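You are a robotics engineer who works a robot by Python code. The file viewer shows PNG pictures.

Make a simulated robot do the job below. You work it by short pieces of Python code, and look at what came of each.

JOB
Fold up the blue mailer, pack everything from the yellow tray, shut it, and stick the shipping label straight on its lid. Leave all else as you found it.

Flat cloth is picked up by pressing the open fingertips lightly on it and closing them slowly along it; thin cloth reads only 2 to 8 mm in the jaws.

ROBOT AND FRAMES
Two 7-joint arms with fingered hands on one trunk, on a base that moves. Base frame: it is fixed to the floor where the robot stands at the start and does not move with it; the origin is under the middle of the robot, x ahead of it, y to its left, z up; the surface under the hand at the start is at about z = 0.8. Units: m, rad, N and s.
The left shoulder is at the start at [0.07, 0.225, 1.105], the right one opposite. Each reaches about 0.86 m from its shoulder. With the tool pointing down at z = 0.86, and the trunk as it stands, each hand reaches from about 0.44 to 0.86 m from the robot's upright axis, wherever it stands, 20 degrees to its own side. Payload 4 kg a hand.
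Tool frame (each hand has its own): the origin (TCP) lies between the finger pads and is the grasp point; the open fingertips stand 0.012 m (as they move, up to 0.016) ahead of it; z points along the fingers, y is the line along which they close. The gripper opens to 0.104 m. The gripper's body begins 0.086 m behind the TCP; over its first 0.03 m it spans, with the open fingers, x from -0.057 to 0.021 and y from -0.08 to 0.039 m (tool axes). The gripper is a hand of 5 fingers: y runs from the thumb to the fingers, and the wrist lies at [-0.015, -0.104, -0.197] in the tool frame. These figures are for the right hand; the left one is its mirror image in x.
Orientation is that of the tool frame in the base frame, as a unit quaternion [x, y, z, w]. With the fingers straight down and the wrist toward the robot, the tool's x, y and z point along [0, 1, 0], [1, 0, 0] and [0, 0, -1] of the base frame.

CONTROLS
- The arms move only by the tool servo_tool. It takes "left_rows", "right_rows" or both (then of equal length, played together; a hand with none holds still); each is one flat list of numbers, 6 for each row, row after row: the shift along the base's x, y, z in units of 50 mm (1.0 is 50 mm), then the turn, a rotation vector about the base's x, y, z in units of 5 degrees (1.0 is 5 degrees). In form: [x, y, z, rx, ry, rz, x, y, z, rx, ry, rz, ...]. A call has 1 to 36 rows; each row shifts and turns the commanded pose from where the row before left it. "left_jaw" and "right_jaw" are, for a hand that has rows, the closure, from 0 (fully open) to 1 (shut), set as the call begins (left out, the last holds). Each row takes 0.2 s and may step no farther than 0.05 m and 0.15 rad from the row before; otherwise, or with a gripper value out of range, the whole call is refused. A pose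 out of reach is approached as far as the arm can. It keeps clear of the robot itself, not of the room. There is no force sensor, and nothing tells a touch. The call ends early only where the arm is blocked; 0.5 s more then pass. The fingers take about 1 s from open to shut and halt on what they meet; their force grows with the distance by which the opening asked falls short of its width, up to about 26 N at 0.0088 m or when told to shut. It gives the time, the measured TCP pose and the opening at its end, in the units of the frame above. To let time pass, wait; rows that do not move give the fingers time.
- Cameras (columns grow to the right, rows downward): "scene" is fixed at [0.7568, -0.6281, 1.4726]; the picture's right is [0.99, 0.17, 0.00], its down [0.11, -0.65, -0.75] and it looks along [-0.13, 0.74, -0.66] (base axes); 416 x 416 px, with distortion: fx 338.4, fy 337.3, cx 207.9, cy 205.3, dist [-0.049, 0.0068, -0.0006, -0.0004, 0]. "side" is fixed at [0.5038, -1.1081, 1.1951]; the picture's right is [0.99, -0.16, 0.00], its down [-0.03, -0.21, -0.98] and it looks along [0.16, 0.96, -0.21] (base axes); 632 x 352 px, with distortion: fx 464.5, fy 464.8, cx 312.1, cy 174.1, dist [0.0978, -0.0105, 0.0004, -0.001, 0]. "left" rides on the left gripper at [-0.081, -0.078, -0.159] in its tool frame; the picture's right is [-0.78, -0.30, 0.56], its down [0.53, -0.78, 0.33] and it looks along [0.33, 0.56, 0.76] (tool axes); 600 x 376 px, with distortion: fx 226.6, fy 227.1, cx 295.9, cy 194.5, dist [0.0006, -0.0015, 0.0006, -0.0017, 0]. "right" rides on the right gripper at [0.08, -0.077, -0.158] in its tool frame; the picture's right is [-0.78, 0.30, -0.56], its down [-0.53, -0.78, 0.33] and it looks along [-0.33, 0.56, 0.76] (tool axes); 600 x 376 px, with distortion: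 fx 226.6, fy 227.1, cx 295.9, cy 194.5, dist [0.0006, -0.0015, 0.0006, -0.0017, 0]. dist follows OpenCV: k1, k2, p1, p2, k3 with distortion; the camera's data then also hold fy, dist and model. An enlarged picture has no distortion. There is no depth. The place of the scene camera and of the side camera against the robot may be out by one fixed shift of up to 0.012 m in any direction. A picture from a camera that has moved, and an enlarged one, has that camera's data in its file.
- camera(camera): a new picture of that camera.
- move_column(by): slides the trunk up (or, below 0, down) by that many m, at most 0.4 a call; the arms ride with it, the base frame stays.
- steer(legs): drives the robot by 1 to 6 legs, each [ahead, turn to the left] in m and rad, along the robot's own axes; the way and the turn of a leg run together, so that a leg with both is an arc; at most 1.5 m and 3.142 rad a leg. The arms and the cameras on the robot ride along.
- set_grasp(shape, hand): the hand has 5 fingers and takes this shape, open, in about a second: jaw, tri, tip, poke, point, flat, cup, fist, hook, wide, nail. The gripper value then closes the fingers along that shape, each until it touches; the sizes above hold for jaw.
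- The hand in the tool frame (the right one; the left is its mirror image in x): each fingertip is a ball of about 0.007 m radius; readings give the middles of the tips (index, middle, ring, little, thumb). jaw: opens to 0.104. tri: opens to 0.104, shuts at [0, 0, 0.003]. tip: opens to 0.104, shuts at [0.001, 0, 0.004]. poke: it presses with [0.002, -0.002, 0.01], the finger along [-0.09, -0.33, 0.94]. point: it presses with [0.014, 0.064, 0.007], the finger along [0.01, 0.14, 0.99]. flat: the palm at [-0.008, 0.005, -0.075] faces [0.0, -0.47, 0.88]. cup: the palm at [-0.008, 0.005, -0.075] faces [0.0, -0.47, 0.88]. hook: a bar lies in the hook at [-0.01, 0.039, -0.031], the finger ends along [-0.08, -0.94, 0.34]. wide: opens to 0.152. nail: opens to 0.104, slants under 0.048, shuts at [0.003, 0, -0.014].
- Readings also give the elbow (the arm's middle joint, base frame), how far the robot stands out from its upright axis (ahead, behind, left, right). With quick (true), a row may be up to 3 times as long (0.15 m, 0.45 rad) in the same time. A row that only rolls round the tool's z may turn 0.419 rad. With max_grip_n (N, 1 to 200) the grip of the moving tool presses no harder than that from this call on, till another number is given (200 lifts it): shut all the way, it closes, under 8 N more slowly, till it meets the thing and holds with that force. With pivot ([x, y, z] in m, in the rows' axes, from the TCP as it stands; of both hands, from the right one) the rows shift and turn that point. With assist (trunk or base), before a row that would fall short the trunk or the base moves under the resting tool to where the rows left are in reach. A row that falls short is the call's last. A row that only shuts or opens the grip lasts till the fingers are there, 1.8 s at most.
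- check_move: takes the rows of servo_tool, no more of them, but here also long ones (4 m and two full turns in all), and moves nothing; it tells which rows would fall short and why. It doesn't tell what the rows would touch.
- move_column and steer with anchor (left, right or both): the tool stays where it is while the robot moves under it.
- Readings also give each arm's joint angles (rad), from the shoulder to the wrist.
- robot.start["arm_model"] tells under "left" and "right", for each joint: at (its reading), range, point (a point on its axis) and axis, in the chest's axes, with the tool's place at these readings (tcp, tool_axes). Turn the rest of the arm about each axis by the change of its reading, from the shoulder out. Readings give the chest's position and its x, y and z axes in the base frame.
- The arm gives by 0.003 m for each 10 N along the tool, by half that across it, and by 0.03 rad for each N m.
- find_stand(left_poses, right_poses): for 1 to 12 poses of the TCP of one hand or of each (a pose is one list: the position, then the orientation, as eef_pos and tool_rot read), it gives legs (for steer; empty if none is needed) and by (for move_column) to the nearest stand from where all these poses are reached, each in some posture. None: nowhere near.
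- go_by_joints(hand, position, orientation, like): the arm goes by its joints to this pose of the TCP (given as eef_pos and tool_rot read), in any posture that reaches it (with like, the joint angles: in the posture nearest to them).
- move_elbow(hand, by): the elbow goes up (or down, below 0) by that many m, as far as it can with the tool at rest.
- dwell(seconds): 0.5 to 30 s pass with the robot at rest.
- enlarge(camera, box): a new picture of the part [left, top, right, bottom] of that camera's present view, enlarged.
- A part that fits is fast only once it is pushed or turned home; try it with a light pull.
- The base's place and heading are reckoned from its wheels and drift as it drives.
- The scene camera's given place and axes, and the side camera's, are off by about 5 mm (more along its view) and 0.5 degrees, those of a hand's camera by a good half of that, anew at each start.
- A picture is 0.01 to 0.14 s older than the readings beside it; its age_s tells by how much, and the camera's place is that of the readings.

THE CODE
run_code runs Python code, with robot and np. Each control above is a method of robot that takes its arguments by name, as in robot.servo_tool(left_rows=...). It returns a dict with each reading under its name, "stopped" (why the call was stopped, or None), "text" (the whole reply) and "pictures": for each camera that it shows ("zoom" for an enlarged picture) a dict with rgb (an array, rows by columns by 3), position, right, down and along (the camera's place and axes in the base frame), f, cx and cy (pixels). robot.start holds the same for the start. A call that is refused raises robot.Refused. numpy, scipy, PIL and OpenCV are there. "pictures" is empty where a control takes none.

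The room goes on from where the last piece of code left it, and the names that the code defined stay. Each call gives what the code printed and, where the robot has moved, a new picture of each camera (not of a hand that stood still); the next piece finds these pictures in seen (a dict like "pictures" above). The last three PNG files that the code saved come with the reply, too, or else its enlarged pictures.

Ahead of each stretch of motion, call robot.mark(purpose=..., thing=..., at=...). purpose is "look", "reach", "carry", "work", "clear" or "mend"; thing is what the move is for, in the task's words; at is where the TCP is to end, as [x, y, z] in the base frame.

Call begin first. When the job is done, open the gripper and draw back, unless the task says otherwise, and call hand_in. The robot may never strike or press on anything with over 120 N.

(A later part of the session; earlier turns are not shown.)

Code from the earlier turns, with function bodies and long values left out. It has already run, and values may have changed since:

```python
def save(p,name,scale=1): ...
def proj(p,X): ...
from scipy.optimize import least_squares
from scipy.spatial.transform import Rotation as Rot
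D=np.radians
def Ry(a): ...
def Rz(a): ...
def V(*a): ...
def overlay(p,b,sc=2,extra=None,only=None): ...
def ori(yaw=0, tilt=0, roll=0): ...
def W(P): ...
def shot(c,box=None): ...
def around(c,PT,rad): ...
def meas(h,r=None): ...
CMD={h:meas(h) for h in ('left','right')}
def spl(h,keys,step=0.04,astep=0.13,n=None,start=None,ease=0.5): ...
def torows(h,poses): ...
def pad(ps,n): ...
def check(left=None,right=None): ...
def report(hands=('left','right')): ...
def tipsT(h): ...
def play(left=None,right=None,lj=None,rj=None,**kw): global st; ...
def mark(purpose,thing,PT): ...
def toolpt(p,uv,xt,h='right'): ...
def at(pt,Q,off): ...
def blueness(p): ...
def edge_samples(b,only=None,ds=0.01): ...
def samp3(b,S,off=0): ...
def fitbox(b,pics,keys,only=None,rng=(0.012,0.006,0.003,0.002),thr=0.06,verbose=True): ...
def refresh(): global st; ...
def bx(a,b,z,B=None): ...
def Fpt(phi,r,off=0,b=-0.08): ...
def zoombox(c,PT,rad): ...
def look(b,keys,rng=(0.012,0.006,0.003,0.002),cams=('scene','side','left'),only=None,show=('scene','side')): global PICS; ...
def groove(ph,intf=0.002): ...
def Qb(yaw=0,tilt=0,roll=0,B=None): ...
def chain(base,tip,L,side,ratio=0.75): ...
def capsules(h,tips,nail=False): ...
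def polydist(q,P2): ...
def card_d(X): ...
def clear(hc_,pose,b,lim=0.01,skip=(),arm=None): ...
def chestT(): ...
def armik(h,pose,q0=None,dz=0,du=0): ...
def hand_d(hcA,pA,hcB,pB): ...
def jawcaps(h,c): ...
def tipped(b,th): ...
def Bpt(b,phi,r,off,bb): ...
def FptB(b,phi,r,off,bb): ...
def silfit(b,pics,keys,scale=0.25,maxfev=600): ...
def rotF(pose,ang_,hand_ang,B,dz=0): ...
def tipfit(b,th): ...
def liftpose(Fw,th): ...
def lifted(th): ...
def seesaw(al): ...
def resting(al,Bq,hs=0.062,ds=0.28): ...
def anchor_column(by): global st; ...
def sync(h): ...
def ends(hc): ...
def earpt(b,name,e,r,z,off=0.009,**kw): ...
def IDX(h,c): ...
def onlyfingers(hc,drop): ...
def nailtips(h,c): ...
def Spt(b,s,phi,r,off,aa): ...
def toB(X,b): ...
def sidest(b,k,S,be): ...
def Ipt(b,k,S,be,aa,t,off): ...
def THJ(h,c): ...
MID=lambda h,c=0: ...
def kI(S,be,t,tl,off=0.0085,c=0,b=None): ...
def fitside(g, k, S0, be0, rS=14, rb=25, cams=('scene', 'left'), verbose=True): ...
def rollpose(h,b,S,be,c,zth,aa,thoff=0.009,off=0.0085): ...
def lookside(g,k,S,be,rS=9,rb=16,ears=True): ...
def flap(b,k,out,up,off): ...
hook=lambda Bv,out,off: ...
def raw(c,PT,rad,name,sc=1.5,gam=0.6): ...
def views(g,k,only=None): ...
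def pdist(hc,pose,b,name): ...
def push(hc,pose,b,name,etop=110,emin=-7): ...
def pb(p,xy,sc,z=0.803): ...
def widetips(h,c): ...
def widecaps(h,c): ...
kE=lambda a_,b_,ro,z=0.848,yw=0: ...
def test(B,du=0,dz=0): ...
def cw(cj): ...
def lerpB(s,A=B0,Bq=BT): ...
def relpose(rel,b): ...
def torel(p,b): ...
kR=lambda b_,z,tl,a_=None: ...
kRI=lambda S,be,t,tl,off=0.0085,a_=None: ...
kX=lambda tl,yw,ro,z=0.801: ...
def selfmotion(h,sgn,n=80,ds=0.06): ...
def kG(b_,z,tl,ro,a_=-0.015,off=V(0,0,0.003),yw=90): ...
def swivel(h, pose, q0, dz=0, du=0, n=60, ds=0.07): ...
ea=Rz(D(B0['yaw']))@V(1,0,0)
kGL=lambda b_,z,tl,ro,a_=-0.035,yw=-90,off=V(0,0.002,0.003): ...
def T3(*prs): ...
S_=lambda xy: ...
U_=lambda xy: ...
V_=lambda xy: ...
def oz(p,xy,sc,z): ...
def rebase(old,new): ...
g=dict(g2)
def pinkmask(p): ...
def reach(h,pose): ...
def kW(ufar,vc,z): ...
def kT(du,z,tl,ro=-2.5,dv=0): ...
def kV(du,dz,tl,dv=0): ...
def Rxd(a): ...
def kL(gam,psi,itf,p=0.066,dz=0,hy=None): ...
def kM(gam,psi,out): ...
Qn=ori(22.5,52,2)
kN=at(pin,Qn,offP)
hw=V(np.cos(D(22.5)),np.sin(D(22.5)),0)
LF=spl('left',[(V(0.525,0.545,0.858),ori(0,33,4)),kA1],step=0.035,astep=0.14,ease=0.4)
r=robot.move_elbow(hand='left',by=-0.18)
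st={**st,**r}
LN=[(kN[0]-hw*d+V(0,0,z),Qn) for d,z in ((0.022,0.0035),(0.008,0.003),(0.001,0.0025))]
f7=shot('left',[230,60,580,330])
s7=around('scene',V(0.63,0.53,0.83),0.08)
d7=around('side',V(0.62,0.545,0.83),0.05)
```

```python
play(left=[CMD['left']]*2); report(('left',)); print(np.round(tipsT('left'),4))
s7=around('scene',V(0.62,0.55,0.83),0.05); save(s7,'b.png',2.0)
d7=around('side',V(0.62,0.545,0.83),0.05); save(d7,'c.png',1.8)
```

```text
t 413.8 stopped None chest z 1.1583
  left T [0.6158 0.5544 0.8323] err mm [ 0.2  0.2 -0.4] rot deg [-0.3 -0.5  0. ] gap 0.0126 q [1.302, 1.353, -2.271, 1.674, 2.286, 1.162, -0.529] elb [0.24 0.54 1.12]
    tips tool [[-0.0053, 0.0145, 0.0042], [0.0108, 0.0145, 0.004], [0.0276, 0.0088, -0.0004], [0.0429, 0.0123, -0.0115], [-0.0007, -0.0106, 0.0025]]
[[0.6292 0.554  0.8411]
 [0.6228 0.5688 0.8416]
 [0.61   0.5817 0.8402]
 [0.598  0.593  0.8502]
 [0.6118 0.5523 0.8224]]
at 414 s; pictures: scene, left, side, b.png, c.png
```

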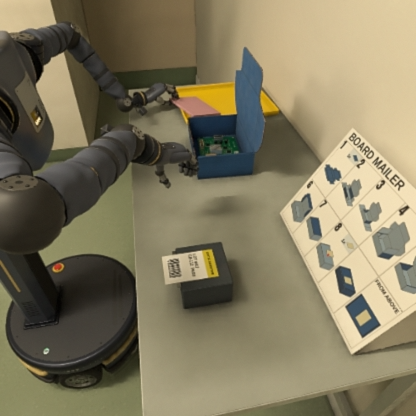

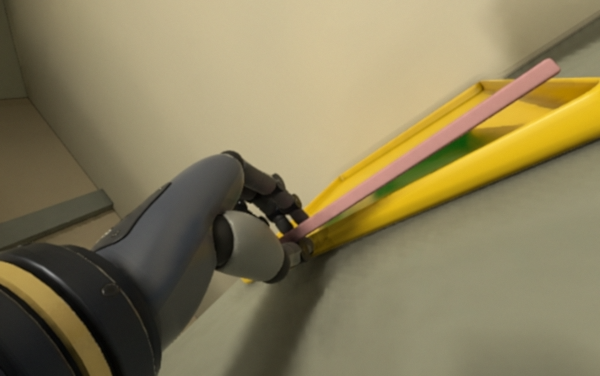

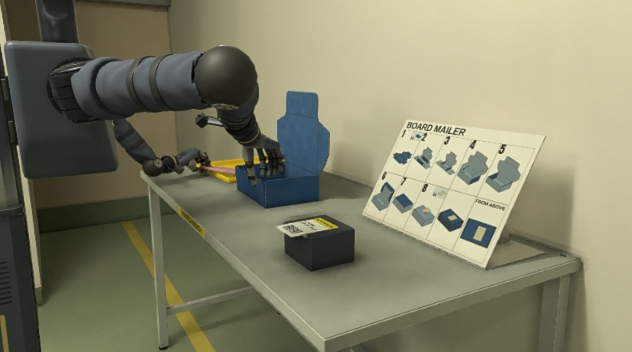

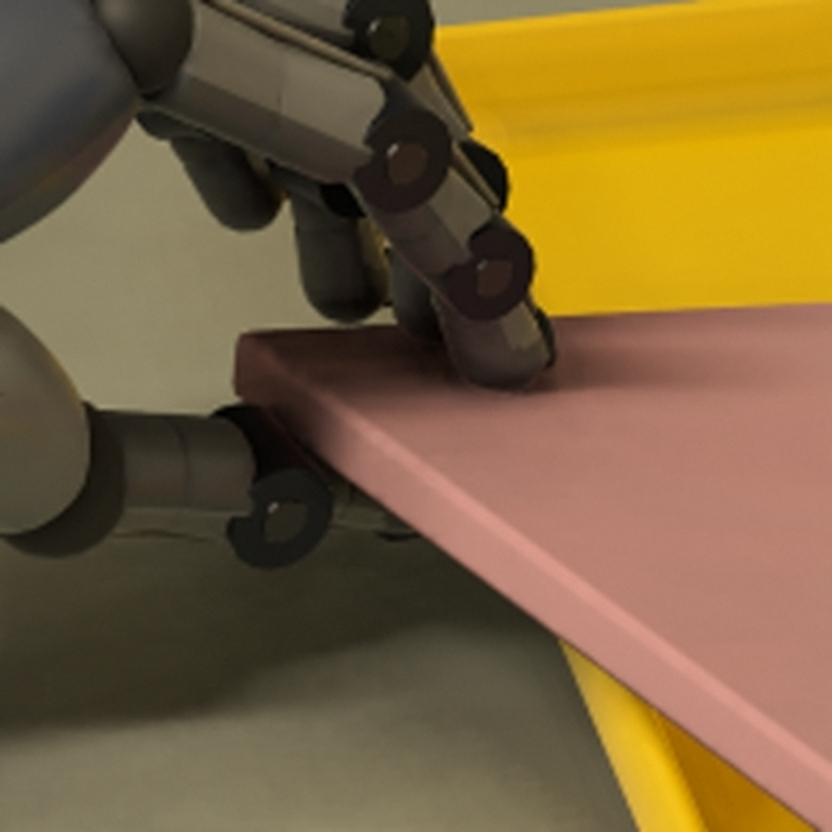

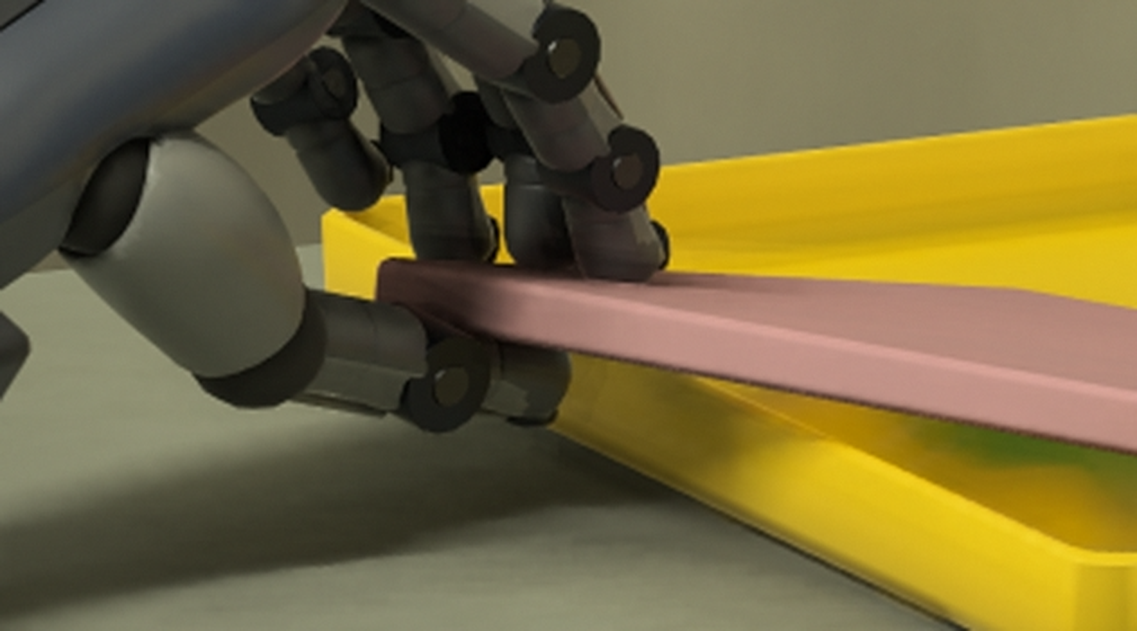

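```python
P0=CMD['left'][0]
kU=(V(0.625,0.52,0.965),ori(8,66,0))
LF=spl('left',[(P0+V(0,0,0.025),ori(22.5,55,2)),(P0+V(0.002,-0.008,0.08),ori(19,62,1)),kU],step=0.03,astep=0.1)
if check(left=LF):
    mark('carry','pink foam sheet into the mailer',bx(-0.03,0.08,0.9,g))
    play(left=LF); report(('left',))
    f8=shot('left'); save(f8,'a.png',2)
    s8=around('scene',V(0.72,0.48,0.88),0.2); save(s8,'b.png',2.4)
    d8=around('side',V(0.69,0.47,0.93),0.09); save(d8,'c.png',1.8)
```

```text
check(6 rows): every row is in reach
t 415.3 stopped None chest z 1.1598
  left T [0.6226 0.5203 0.9641] err mm [-2.4  0.3 -0.9] rot deg [-0.2 -0.   0.2] gap 0.0099 q [1.304, 1.588, -2.018, 1.827, 1.88, 1.004, -0.4] elb [0.17 0.56 1.15]
    tips tool [[-0.0059, 0.0121, 0.0031], [0.0116, 0.0116, 0.0037], [0.028, 0.008, 0.0002], [0.0418, 0.0106, -0.012], [-0.0008, -0.0073, 0.002]]
at 415 s; pictures: scene, left, side, a.png, b.png, c.png
```

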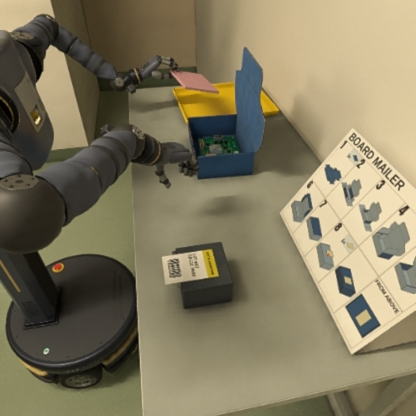

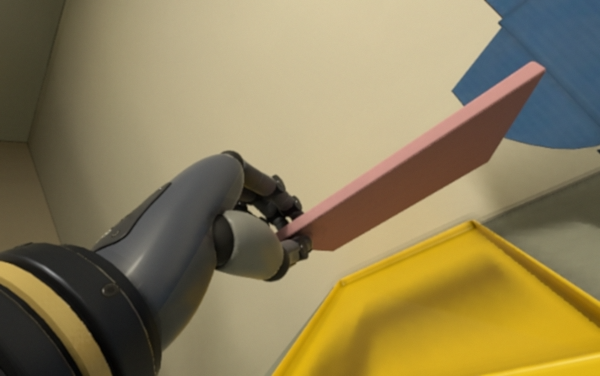

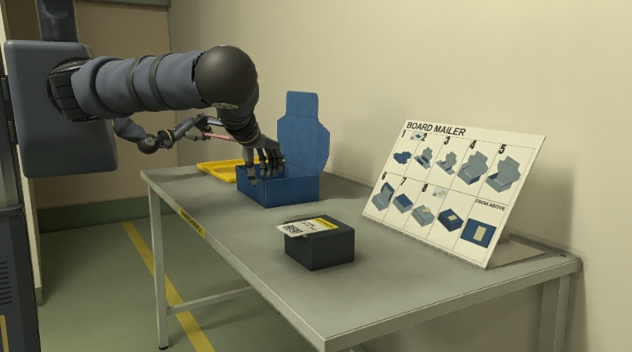

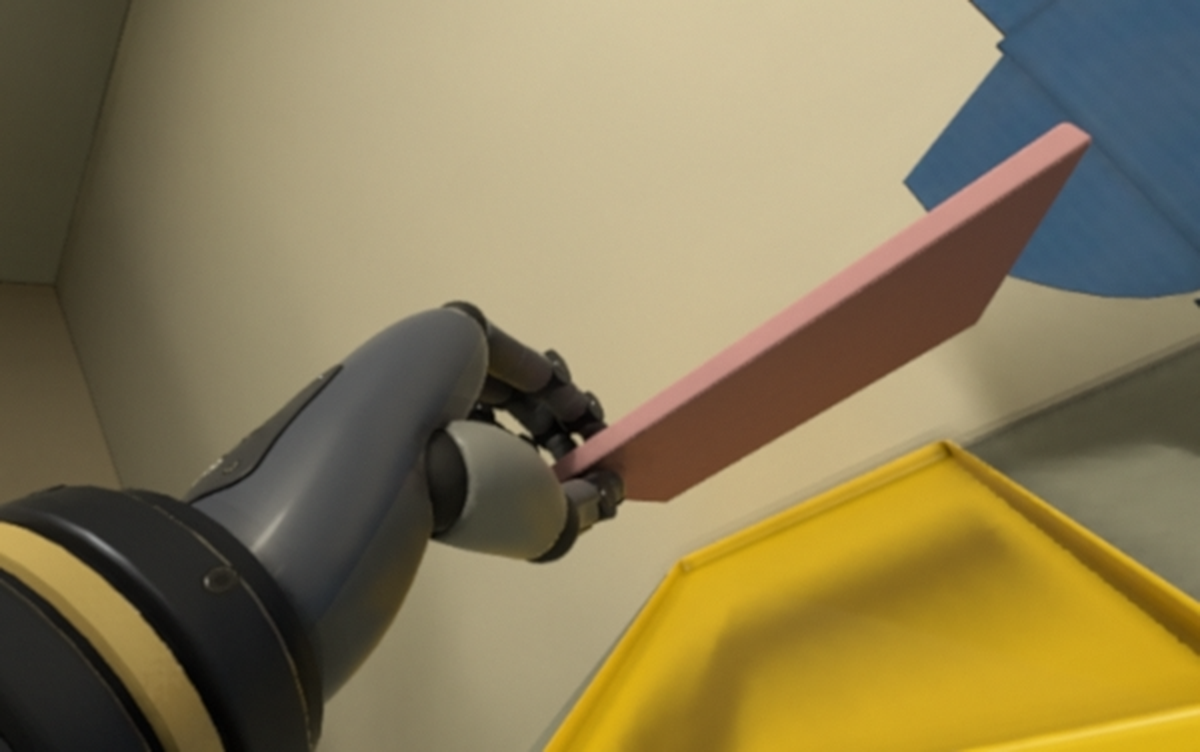

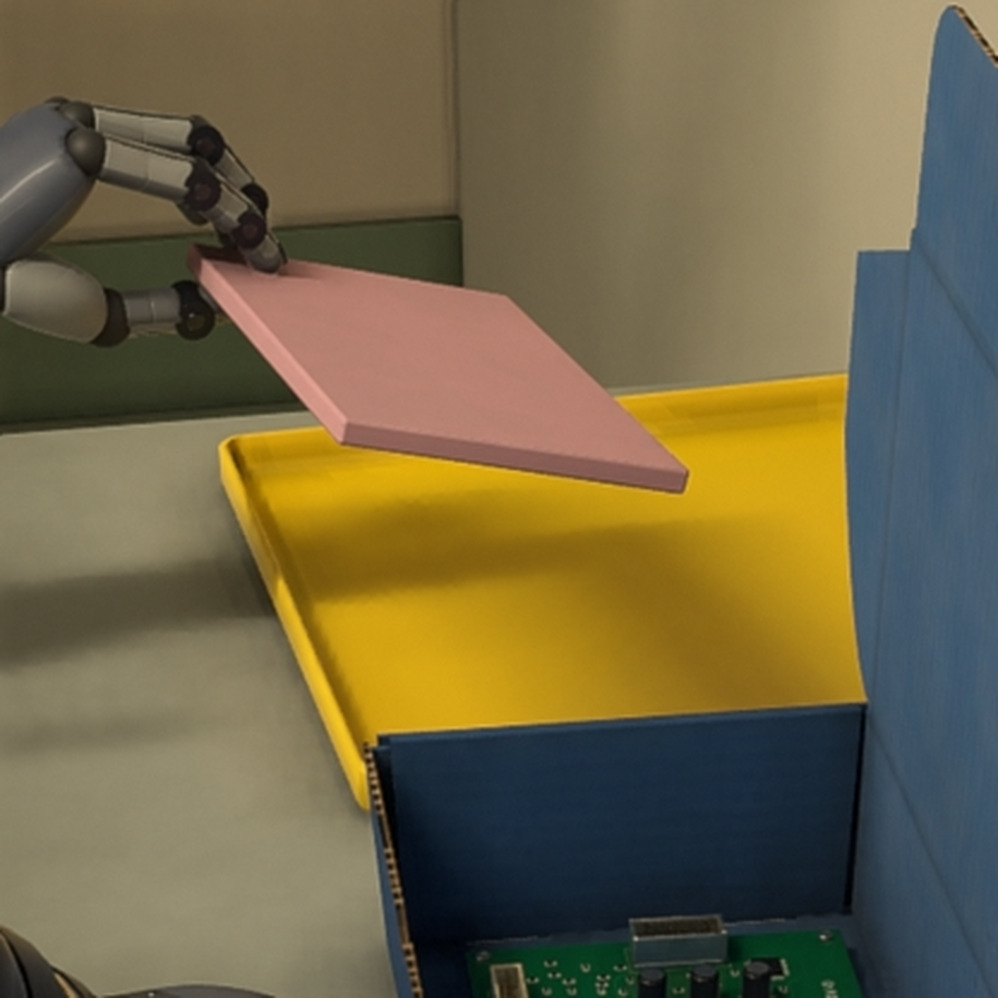

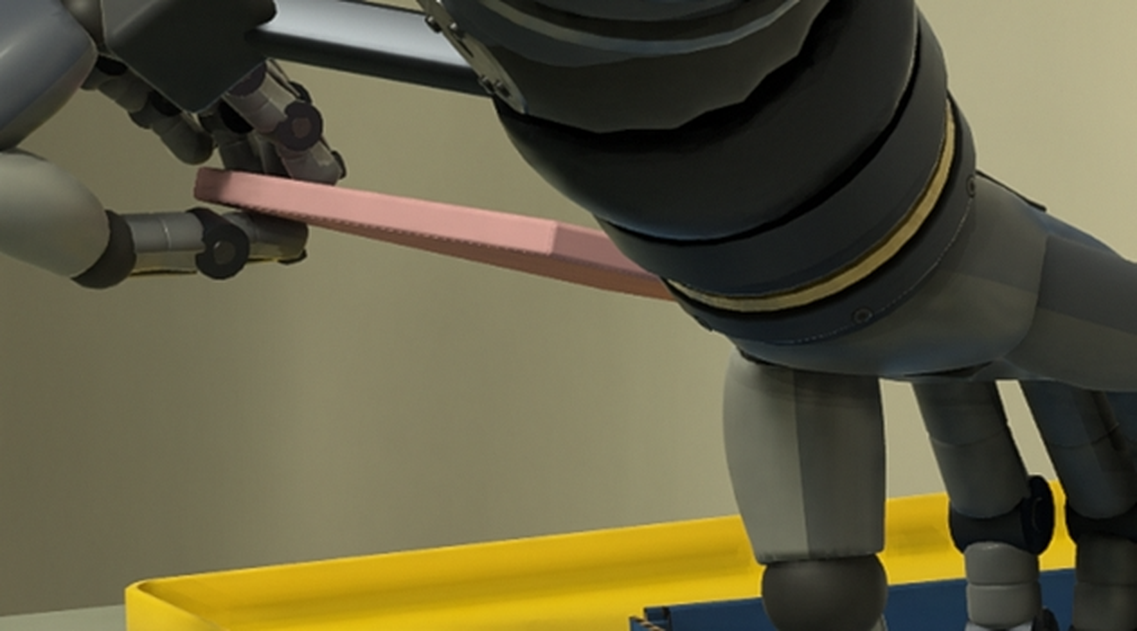

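```python
nrT=T3((f8,(1066,123),2),(s8,(345,422),2.4),(d8,(556,222),1.8)); nrB=T3((f8,(1090,139),2),(s8,(342,443),2.4),(d8,(552,253),1.8))
frB=T3((f8,(976,321),2),(s8,(684,492),2.4)); nlT=T3((s8,(190,247),2.4),(d8,(198,168),1.8)); flT=oz(s8,(506,296),2.4,0.937)
print(nrT,nrB,frB,nlT,flT,sep='\n')
# rigid fit of a 0.138 x 0.197 x 0.010 slab to all marks
cor={'nlT':(0,0.197,0.005),'nrT':(0,0,0.005),'nrB':(0,0,-0.005),'frB':(0.138,0,-0.005),'frT':(0.138,0,0.005),'flT':(0.138,0.197,0.005),'flB':(0.138,0.197,-0.005)}
obs=[(f8,2,'nrT',(1066,123)),(f8,2,'nrB',(1090,139)),(f8,2,'frB',(976,321)),(f8,2,'flB',(667,501)),(s8,2.4,'nrT',(345,422)),(s8,2.4,'nrB',(342,443)),(s8,2.4,'frB',(684,492)),(s8,2.4,'frT',(689,470)),(s8,2.4,'flT',(506,296)),(s8,2.4,'nlT',(190,247)),(d8,1.8,'nlT',(198,168)),(d8,1.8,'nrT',(556,222))]
def fres(x):
    R_=Rot.from_rotvec(x[3:]).as_matrix(); o=[]
    for p,sc,k_,xy in obs:
        X=W(x[:3]+R_@np.array(cor[k_])); d=(X-p['position'])@p['along']; o+=list(((proj(p,X)+0.5)*sc-0.5-xy)/sc/p['f']*d*1000)
    return np.array(o)
s_=least_squares(fres,np.r_[0.63,0.34,0.975,0,0.3,0.15]); print(np.round(s_.fun,1))
Pm,Qm=meas('left'); Ro=Qm.T@Rot.from_rotvec(s_.x[3:]).as_matrix(); Po=Qm.T@(s_.x[:3]-Pm); print(np.round(Po,4),np.round(Ro,3),np.round(Rot.from_rotvec(s_.x[3:]).as_euler('ZYX',degrees=True),1))
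g3=fitbox(dict(g),[shot('right'),around('scene',bx(0.03,0,0.93,g),0.26),shot('left')],['u','v','yaw','F','B','L'],rng=(0.006,0.004,0.003,0.002))
```

```text
(array([0.639 , 0.3393, 0.9775]), array([1.1, 0.3, 1. ]))
(array([0.6374, 0.3388, 0.9699]), array([1. , 0.5, 0.6]))
(array([0.7679, 0.3611, 0.9315]), array([0.8, 0.8]))
(array([0.6034, 0.5312, 0.9736]), array([0.6, 0.6]))
[0.7343 0.5524 0.937 ]
[-1.5 -1.3  0.5 -0.2 -0.8 -0.1 -0.2 -0.2  0.4 -0.5 -0.6  1.9 -0.6  1.1
  0.2 -0.5 -0.1  0.1 -0.1 -0.6  0.7  0.8  0.2  0.3]
[-0.1818  0.0037 -0.0133] [[ 0.03   0.999  0.032]
 [ 0.143 -0.036  0.989]
 [ 0.989 -0.025 -0.144]] [ 9.9 15.8 -1.6]
{'u': 0.7219, 'v': 0.1446, 'yaw': -2.6, 'F': 85.6, 'B': 88.9, 'L': 0.2} n 619 med |r| mm 1.16
at 415 s; pictures: 1539_zoom.png
```

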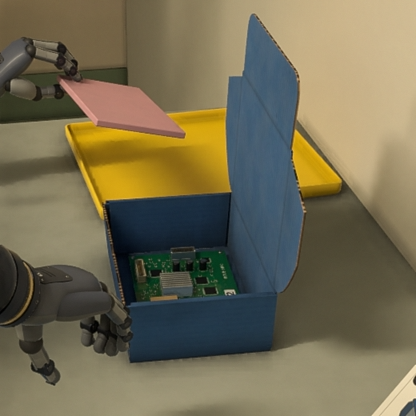

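```python
g.update(u=0.7216,v=0.1440,yaw=-2.7,F=86,B=89.2,L=-0.5)
pinF=Ro.T@(V(0,0.002,0.003)-Po); print('pinch in foam',pinF)
def place(tl,psi,afar=0.072,bc=-0.003,dz=0):
    Rf=Rz(D(g['yaw']))@Ry(D(psi)); far=bx(afar,bc-0.0985,0.8137+dz,g); O=far-Rf@V(0.138,0,-0.005)
    Q=ori(g['yaw']-1.2,tl,1.8); return at(O+Rf@pinF,Q,V(0,0.002,0.003))
def foampts(p): return p[0]+(Po+np.array(list(cor.values()))@Ro.T)@p[1].T
for tl,psi in ((45,37),(42,35),(40,33),(38,31),(35,30),(35,27),(32,27)):
    p=place(tl,psi); q,e,arm=armik('left',p)
    print(tl,psi,np.round(toB(p[0],g),3),'free',np.round(np.degrees(np.arcsin(-(p[1]@Ro)[2,0])),1),np.round(np.degrees(np.arcsin((p[1]@Ro)[2,1])),1),clear(widecaps('left',0.86),p,g,0.012,arm=arm),np.round(q,1))
```

```text
pinch in foam [0.02125903 0.18128657 0.00183332]
45 37 [-0.021  0.08   0.89 ] free 36.6 1.3 ['F/th0 11'] [ 0.9  1.  -1.5  2.   2.6  0.9 -1.4]
42 35 [-0.023  0.08   0.887] free 39.6 1.5 ['F/th0 10'] [ 1.   1.  -1.5  2.   2.7  0.9 -1.4]
40 33 [-0.026  0.08   0.884] free 41.6 1.5 ['F/th0 8', 'F/th1 12'] [ 1.   1.  -1.6  2.   2.8  0.9 -1.4]
38 31 [-0.028  0.08   0.881] free 43.6 1.6 ['F/th0 6', 'F/th1 10', 'bL/lit2 12', 'IL/lit2 12'] [ 1.1  1.  -1.6  2.   2.8  0.9 -1.4]
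35 30 [-0.029  0.08   0.879] free 46.6 1.8 ['F/th0 7', 'F/th1 10', 'bL/lit2 10', 'IL/lit2 10'] [ 1.2  1.  -1.7  2.   2.9  0.9 -1.4]
35 27 [-0.032  0.08   0.874] free 46.6 1.8 ['F/th0 1', 'F/th1 4', 'eFL/lit2 12', 'SL/lit2 9', 'bL/lit2 5', 'IL/lit2 5'] [ 1.1  1.  -1.7  2.   2.9  0.9 -1.5]
32 27 [-0.032  0.08   0.874] free 49.6 1.9 ['F/th0 4', 'F/th1 7', 'eFL/lit2 12', 'SL/lit2 9', 'bL/lit2 5', 'IL/lit2 5'] [ 1.3  1.  -1.8  2.   2.9  0.9 -1.4]
at 415 s; pictures: none, as the robot has not moved
```

```python
def placeF(tl,afar,dz,bc=-0.003): return place(tl,81.6-tl,afar,bc,dz)
keys=[(V(0.637,0.40,0.968),ori(2,66,1)),placeF(63,0.055,0.112,0.05),placeF(56,0.062,0.085,0.0),placeF(47,0.069,0.04),placeF(42,0.072,0.006)]
LF=spl('left',keys,step=0.04,astep=0.1,ease=0.4)+[place(42,38),place(42,34.5)]
q=None
for p in LF:
    q,e,arm=armik('left',p,q); C_=np.array([toB(x,g) for x in foampts(p)])
    print(np.round(p[0],3),'a',np.round([C_[:,0].min(),C_[:,0].max()],3),'b',np.round([C_[:,1].min(),C_[:,1].max()],3),'z %.3f'%C_[:,2].min(),clear(widecaps('left',0.94),p,g,0.012,arm=arm),hand_d(widecaps('left',0.94),p,widecaps('right',0.72),CMD['right']),np.round(q[4:6],1))
check(left=LF)
```

```text
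[0.626 0.489 0.966] a [-0.13   0.039] b [0.159 0.378] z 0.928 [] cam/idx0 473 [1.9 1. ]
[0.63  0.455 0.967] a [-0.125  0.039] b [0.124 0.341] z 0.929 [] cam/idx0 445 [1.9 1. ]
[0.634 0.419 0.968] a [-0.118  0.04 ] b [0.088 0.302] z 0.930 [] cam/idx0 415 [1.9 1. ]
[0.64  0.382 0.968] a [-0.11   0.043] b [0.051 0.261] z 0.930 [] cam/idx0 384 [2. 1.]
[0.651 0.344 0.969] a [-0.097  0.049] b [0.014 0.22 ] z 0.928 [] cam/idx0 351 [2.  0.9]
[0.664 0.306 0.969] a [-0.082  0.057] b [-0.023  0.179] z 0.925 [] cam/idx0 318 [2.1 0.8]
[0.673 0.266 0.968] a [-0.069  0.064] b [-0.062  0.138] z 0.919 [] cam/idx0 282 [2.2 0.8]
[0.681 0.23  0.956] a [-0.06   0.069] b [-0.098  0.102] z 0.898 [] cam/idx0 243 [2.4 0.9]
[0.69  0.226 0.942] a [-0.05   0.074] b [-0.101  0.099] z 0.873 [] cam/idx0 236 [2.6 0.9]
[0.7   0.225 0.924] a [-0.039  0.079] b [-0.102  0.099] z 0.846 [] cam/idx0 231 [2.7 0.9]
[0.708 0.225 0.9  ] a [-0.03   0.082] b [-0.102  0.099] z 0.815 [] cam/idx0 228 [2.8 0.9]
[0.706 0.225 0.892] a [-0.032  0.08 ] b [-0.102  0.099] z 0.807 [] cam/idx0 229 [2.7 0.9]
[0.702 0.225 0.886] a [-0.037  0.076] b [-0.102  0.099] z 0.801 [] cam/idx0 231 [2.7 0.9]
check(13 rows): every row is in reach
at 415 s; pictures: scene, side
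```

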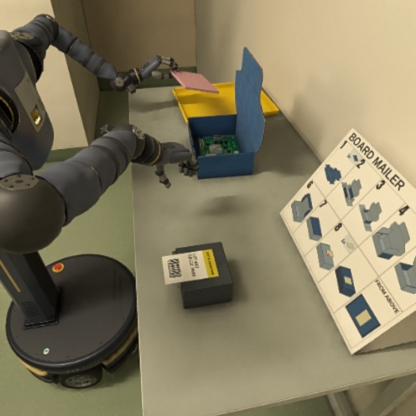

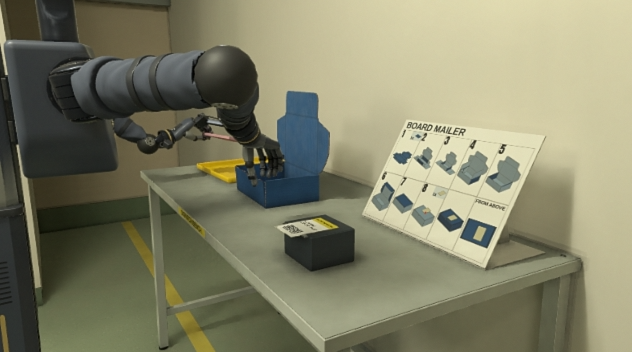

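```python
LF=[(p[0]+V(-0.002*min(1,i/8),0,0),p[1]) for i,p in enumerate(LF)]
play(left=LF); report(('left',))
save(shot('left'),'a.png',2); s9=around('scene',bx(0,0,0.86,g),0.14); save(s9,'b.png',2.4); save(shot('right',[150,0,380,180]),'c.png',1.8)
```

```text
t 418.3 stopped None chest z 1.159
  left T [0.6999 0.2244 0.8857] err mm [ 0.3 -0.5 -0.6] rot deg [-0.3 -0.2  0.1] gap 0.009 q [1.395, 0.962, -2.023, 1.99, 2.709, 1.042, -1.14] elb [0.36 0.49 1.12]
    tips tool [[-0.0058, 0.0106, 0.0027], [0.0116, 0.0104, 0.0034], [0.028, 0.008, 0.0002], [0.0418, 0.0106, -0.012], [0.0, -0.0089, 0.0018]]
at 418 s; pictures: scene, left, side, a.png, b.png, c.png
```

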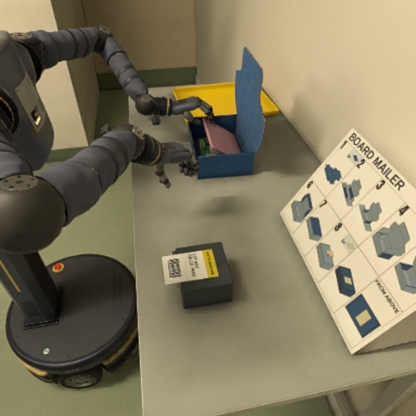

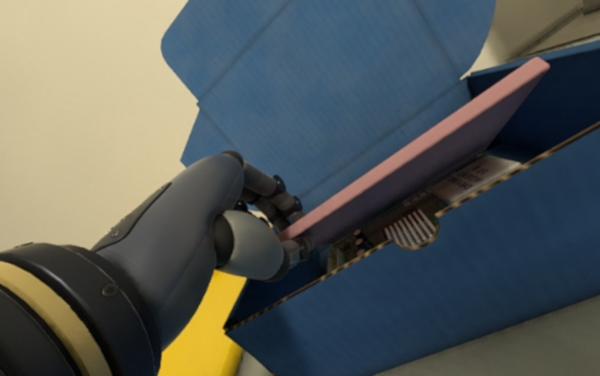

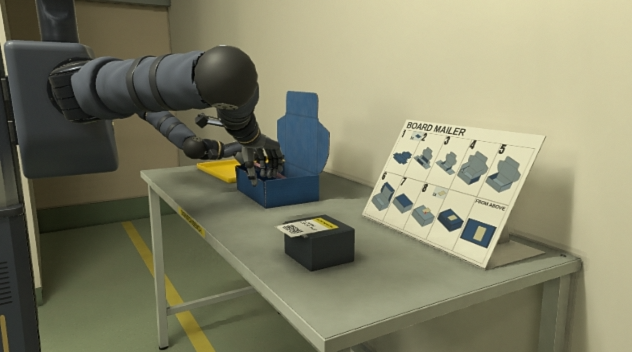

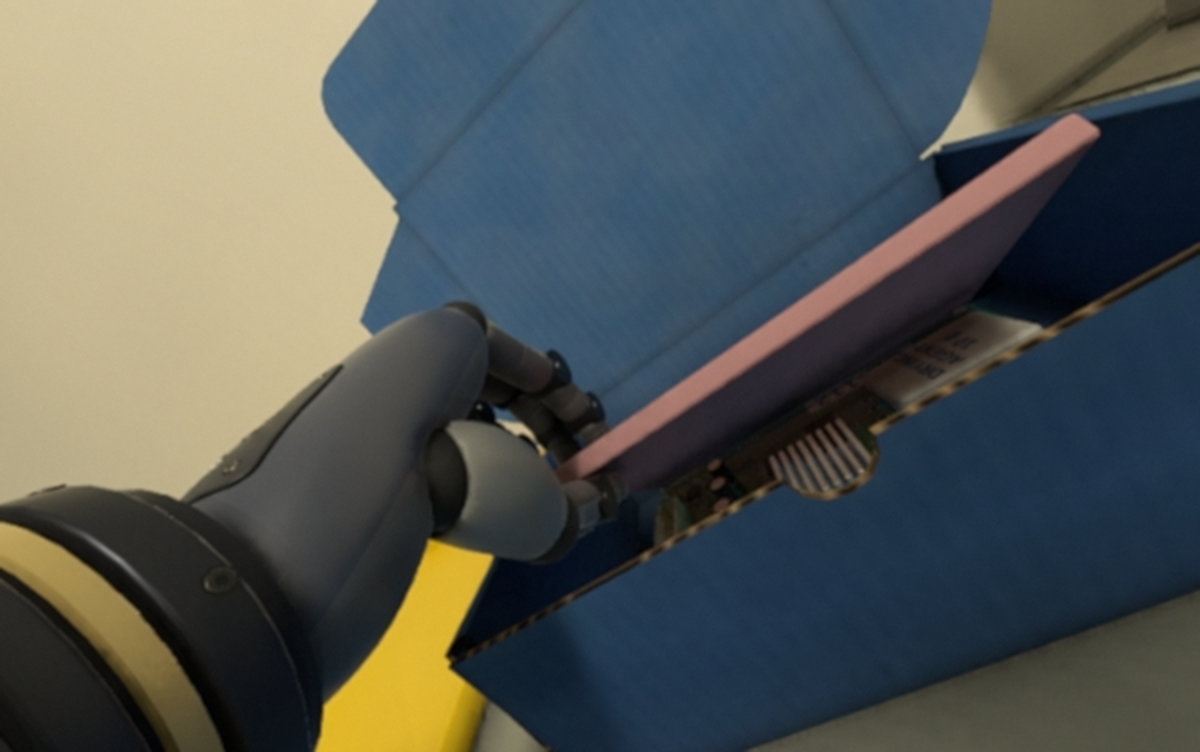

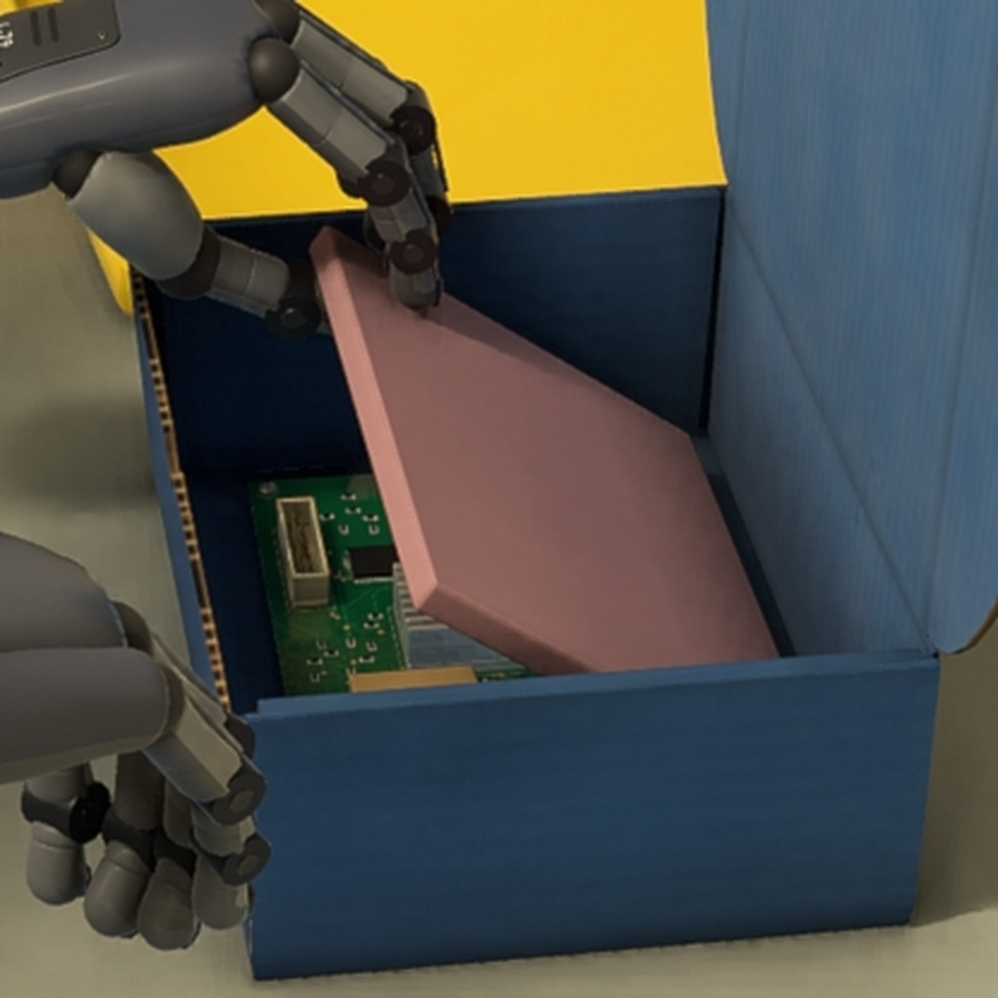

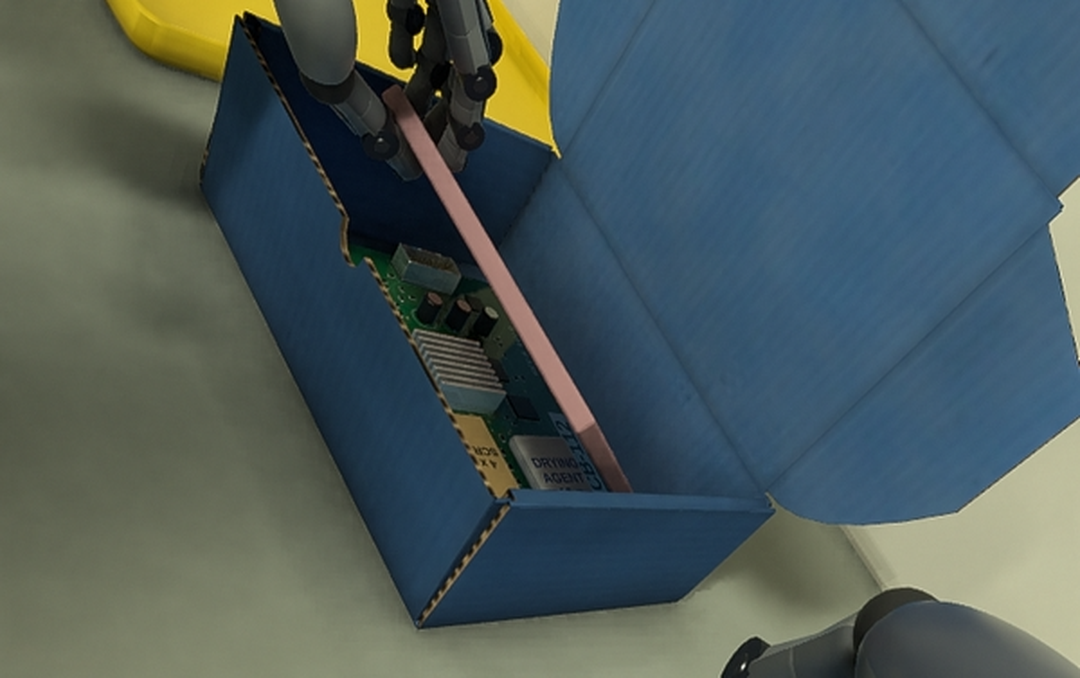

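```python
P0,Q0=CMD['left']; sl=-ea(g)*np.cos(D(33))+V(0,0,np.sin(D(33))) if callable(ea) else None
try: ea_=Rz(D(g['yaw']))@V(1,0,0)
except: pass
sl=-ea_*np.cos(D(33))+V(0,0,np.sin(D(33)))
LF=[(P0,Q0)]+[(P0+sl*d+V(0,0,z),Q0) for d,z in ((0.008,0),(0.02,0),(0.034,0.002),(0.05,0.01))]
for p in LF: print(clear(widecaps('left',0.835),p,g,0.014))
mark('clear','pink foam sheet',LF[-1][0])
play(left=LF,lj=0.835,max_grip_n=16); report(('left',))
s9=around('scene',bx(0,0,0.86,g),0.14); save(s9,'b.png',2.4); r9=shot('right',[150,0,380,180]); save(r9,'c.png',1.8)
```

```text
['F/th0 7', 'F/th1 10']
['F/th0 9', 'F/th1 9']
['F/th1 8', 'F/th2 12']
['F/th1 8', 'F/th2 10']
[]
t 420.6 stopped None chest z 1.1548
  left T [0.6571 0.2262 0.9241] err mm [-0.5 -0.6  0.5] rot deg [-0.3  0.1  0.1] gap 0.0245 q [1.489, 1.072, -2.054, 2.201, 2.772, 1.112, -1.227] elb [0.33 0.51 1.13]
    tips tool [[-0.0061, 0.0206, 0.0032], [0.0115, 0.02, 0.0038], [0.0286, 0.0195, -0.0001], [0.0418, 0.0215, -0.0118], [-0.0001, -0.0206, 0.0027]]
at 421 s; pictures: scene, left, side, b.png, c.png
```

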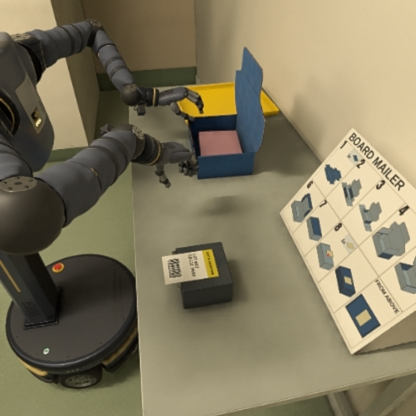

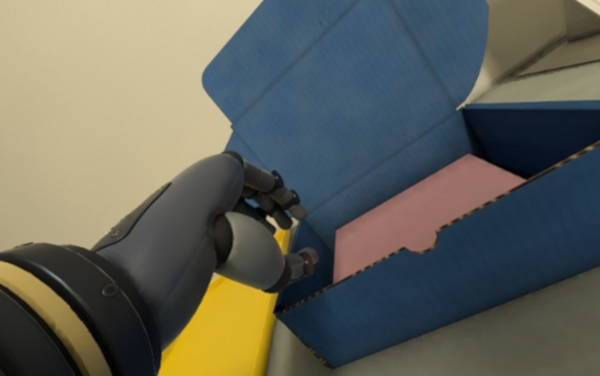

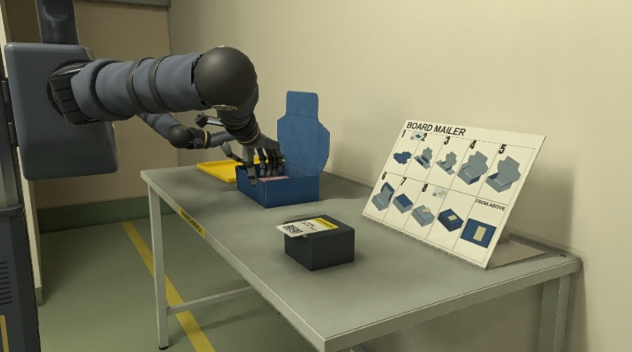

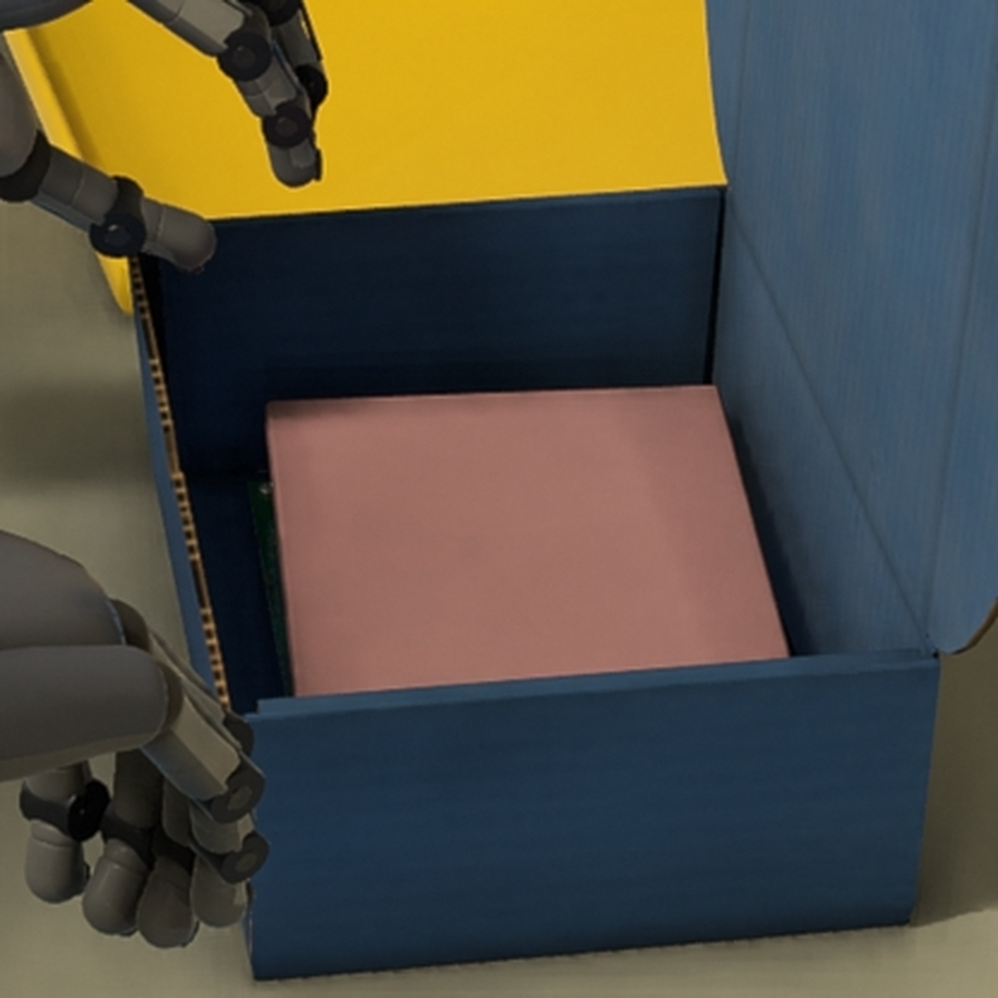

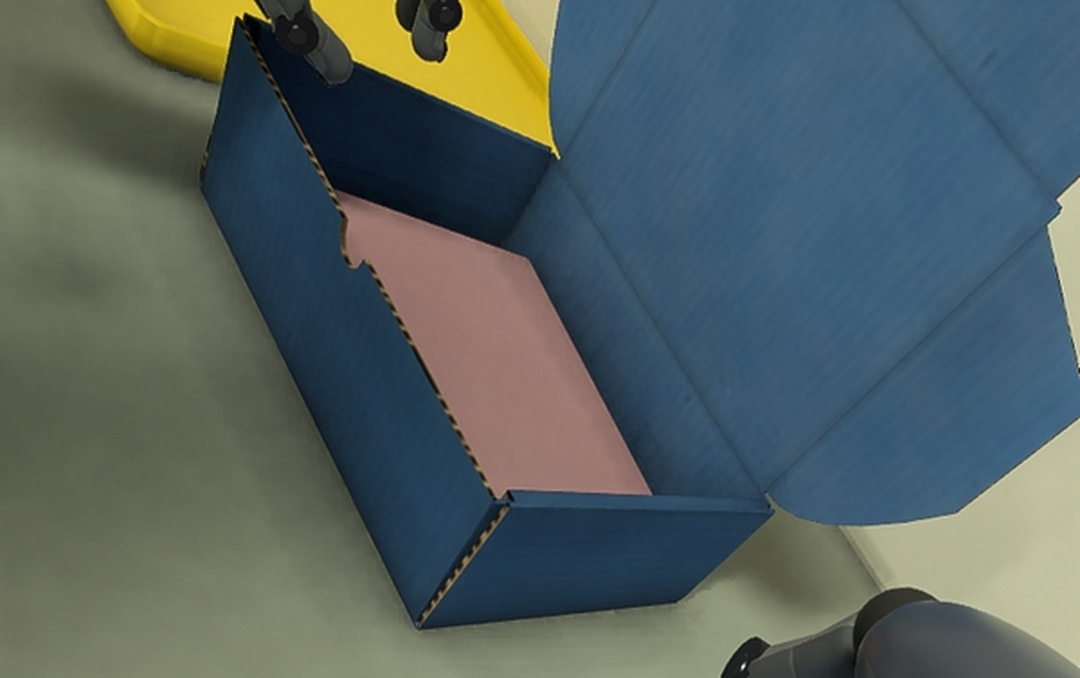

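```python
import inspect
ps=shot('scene'); pd_=shot('side')
save(overlay(ps,g,2.5,only=['L','T','dL','dR','F','bL','bR']),'a.png'); save(overlay(pd_,g,2,only=['L','T','dL','dR','F','bL','bR']),'b.png'); save(shot('right'),'c.png',2)
```

```text
at 421 s; pictures: a.png, b.png, c.png
```

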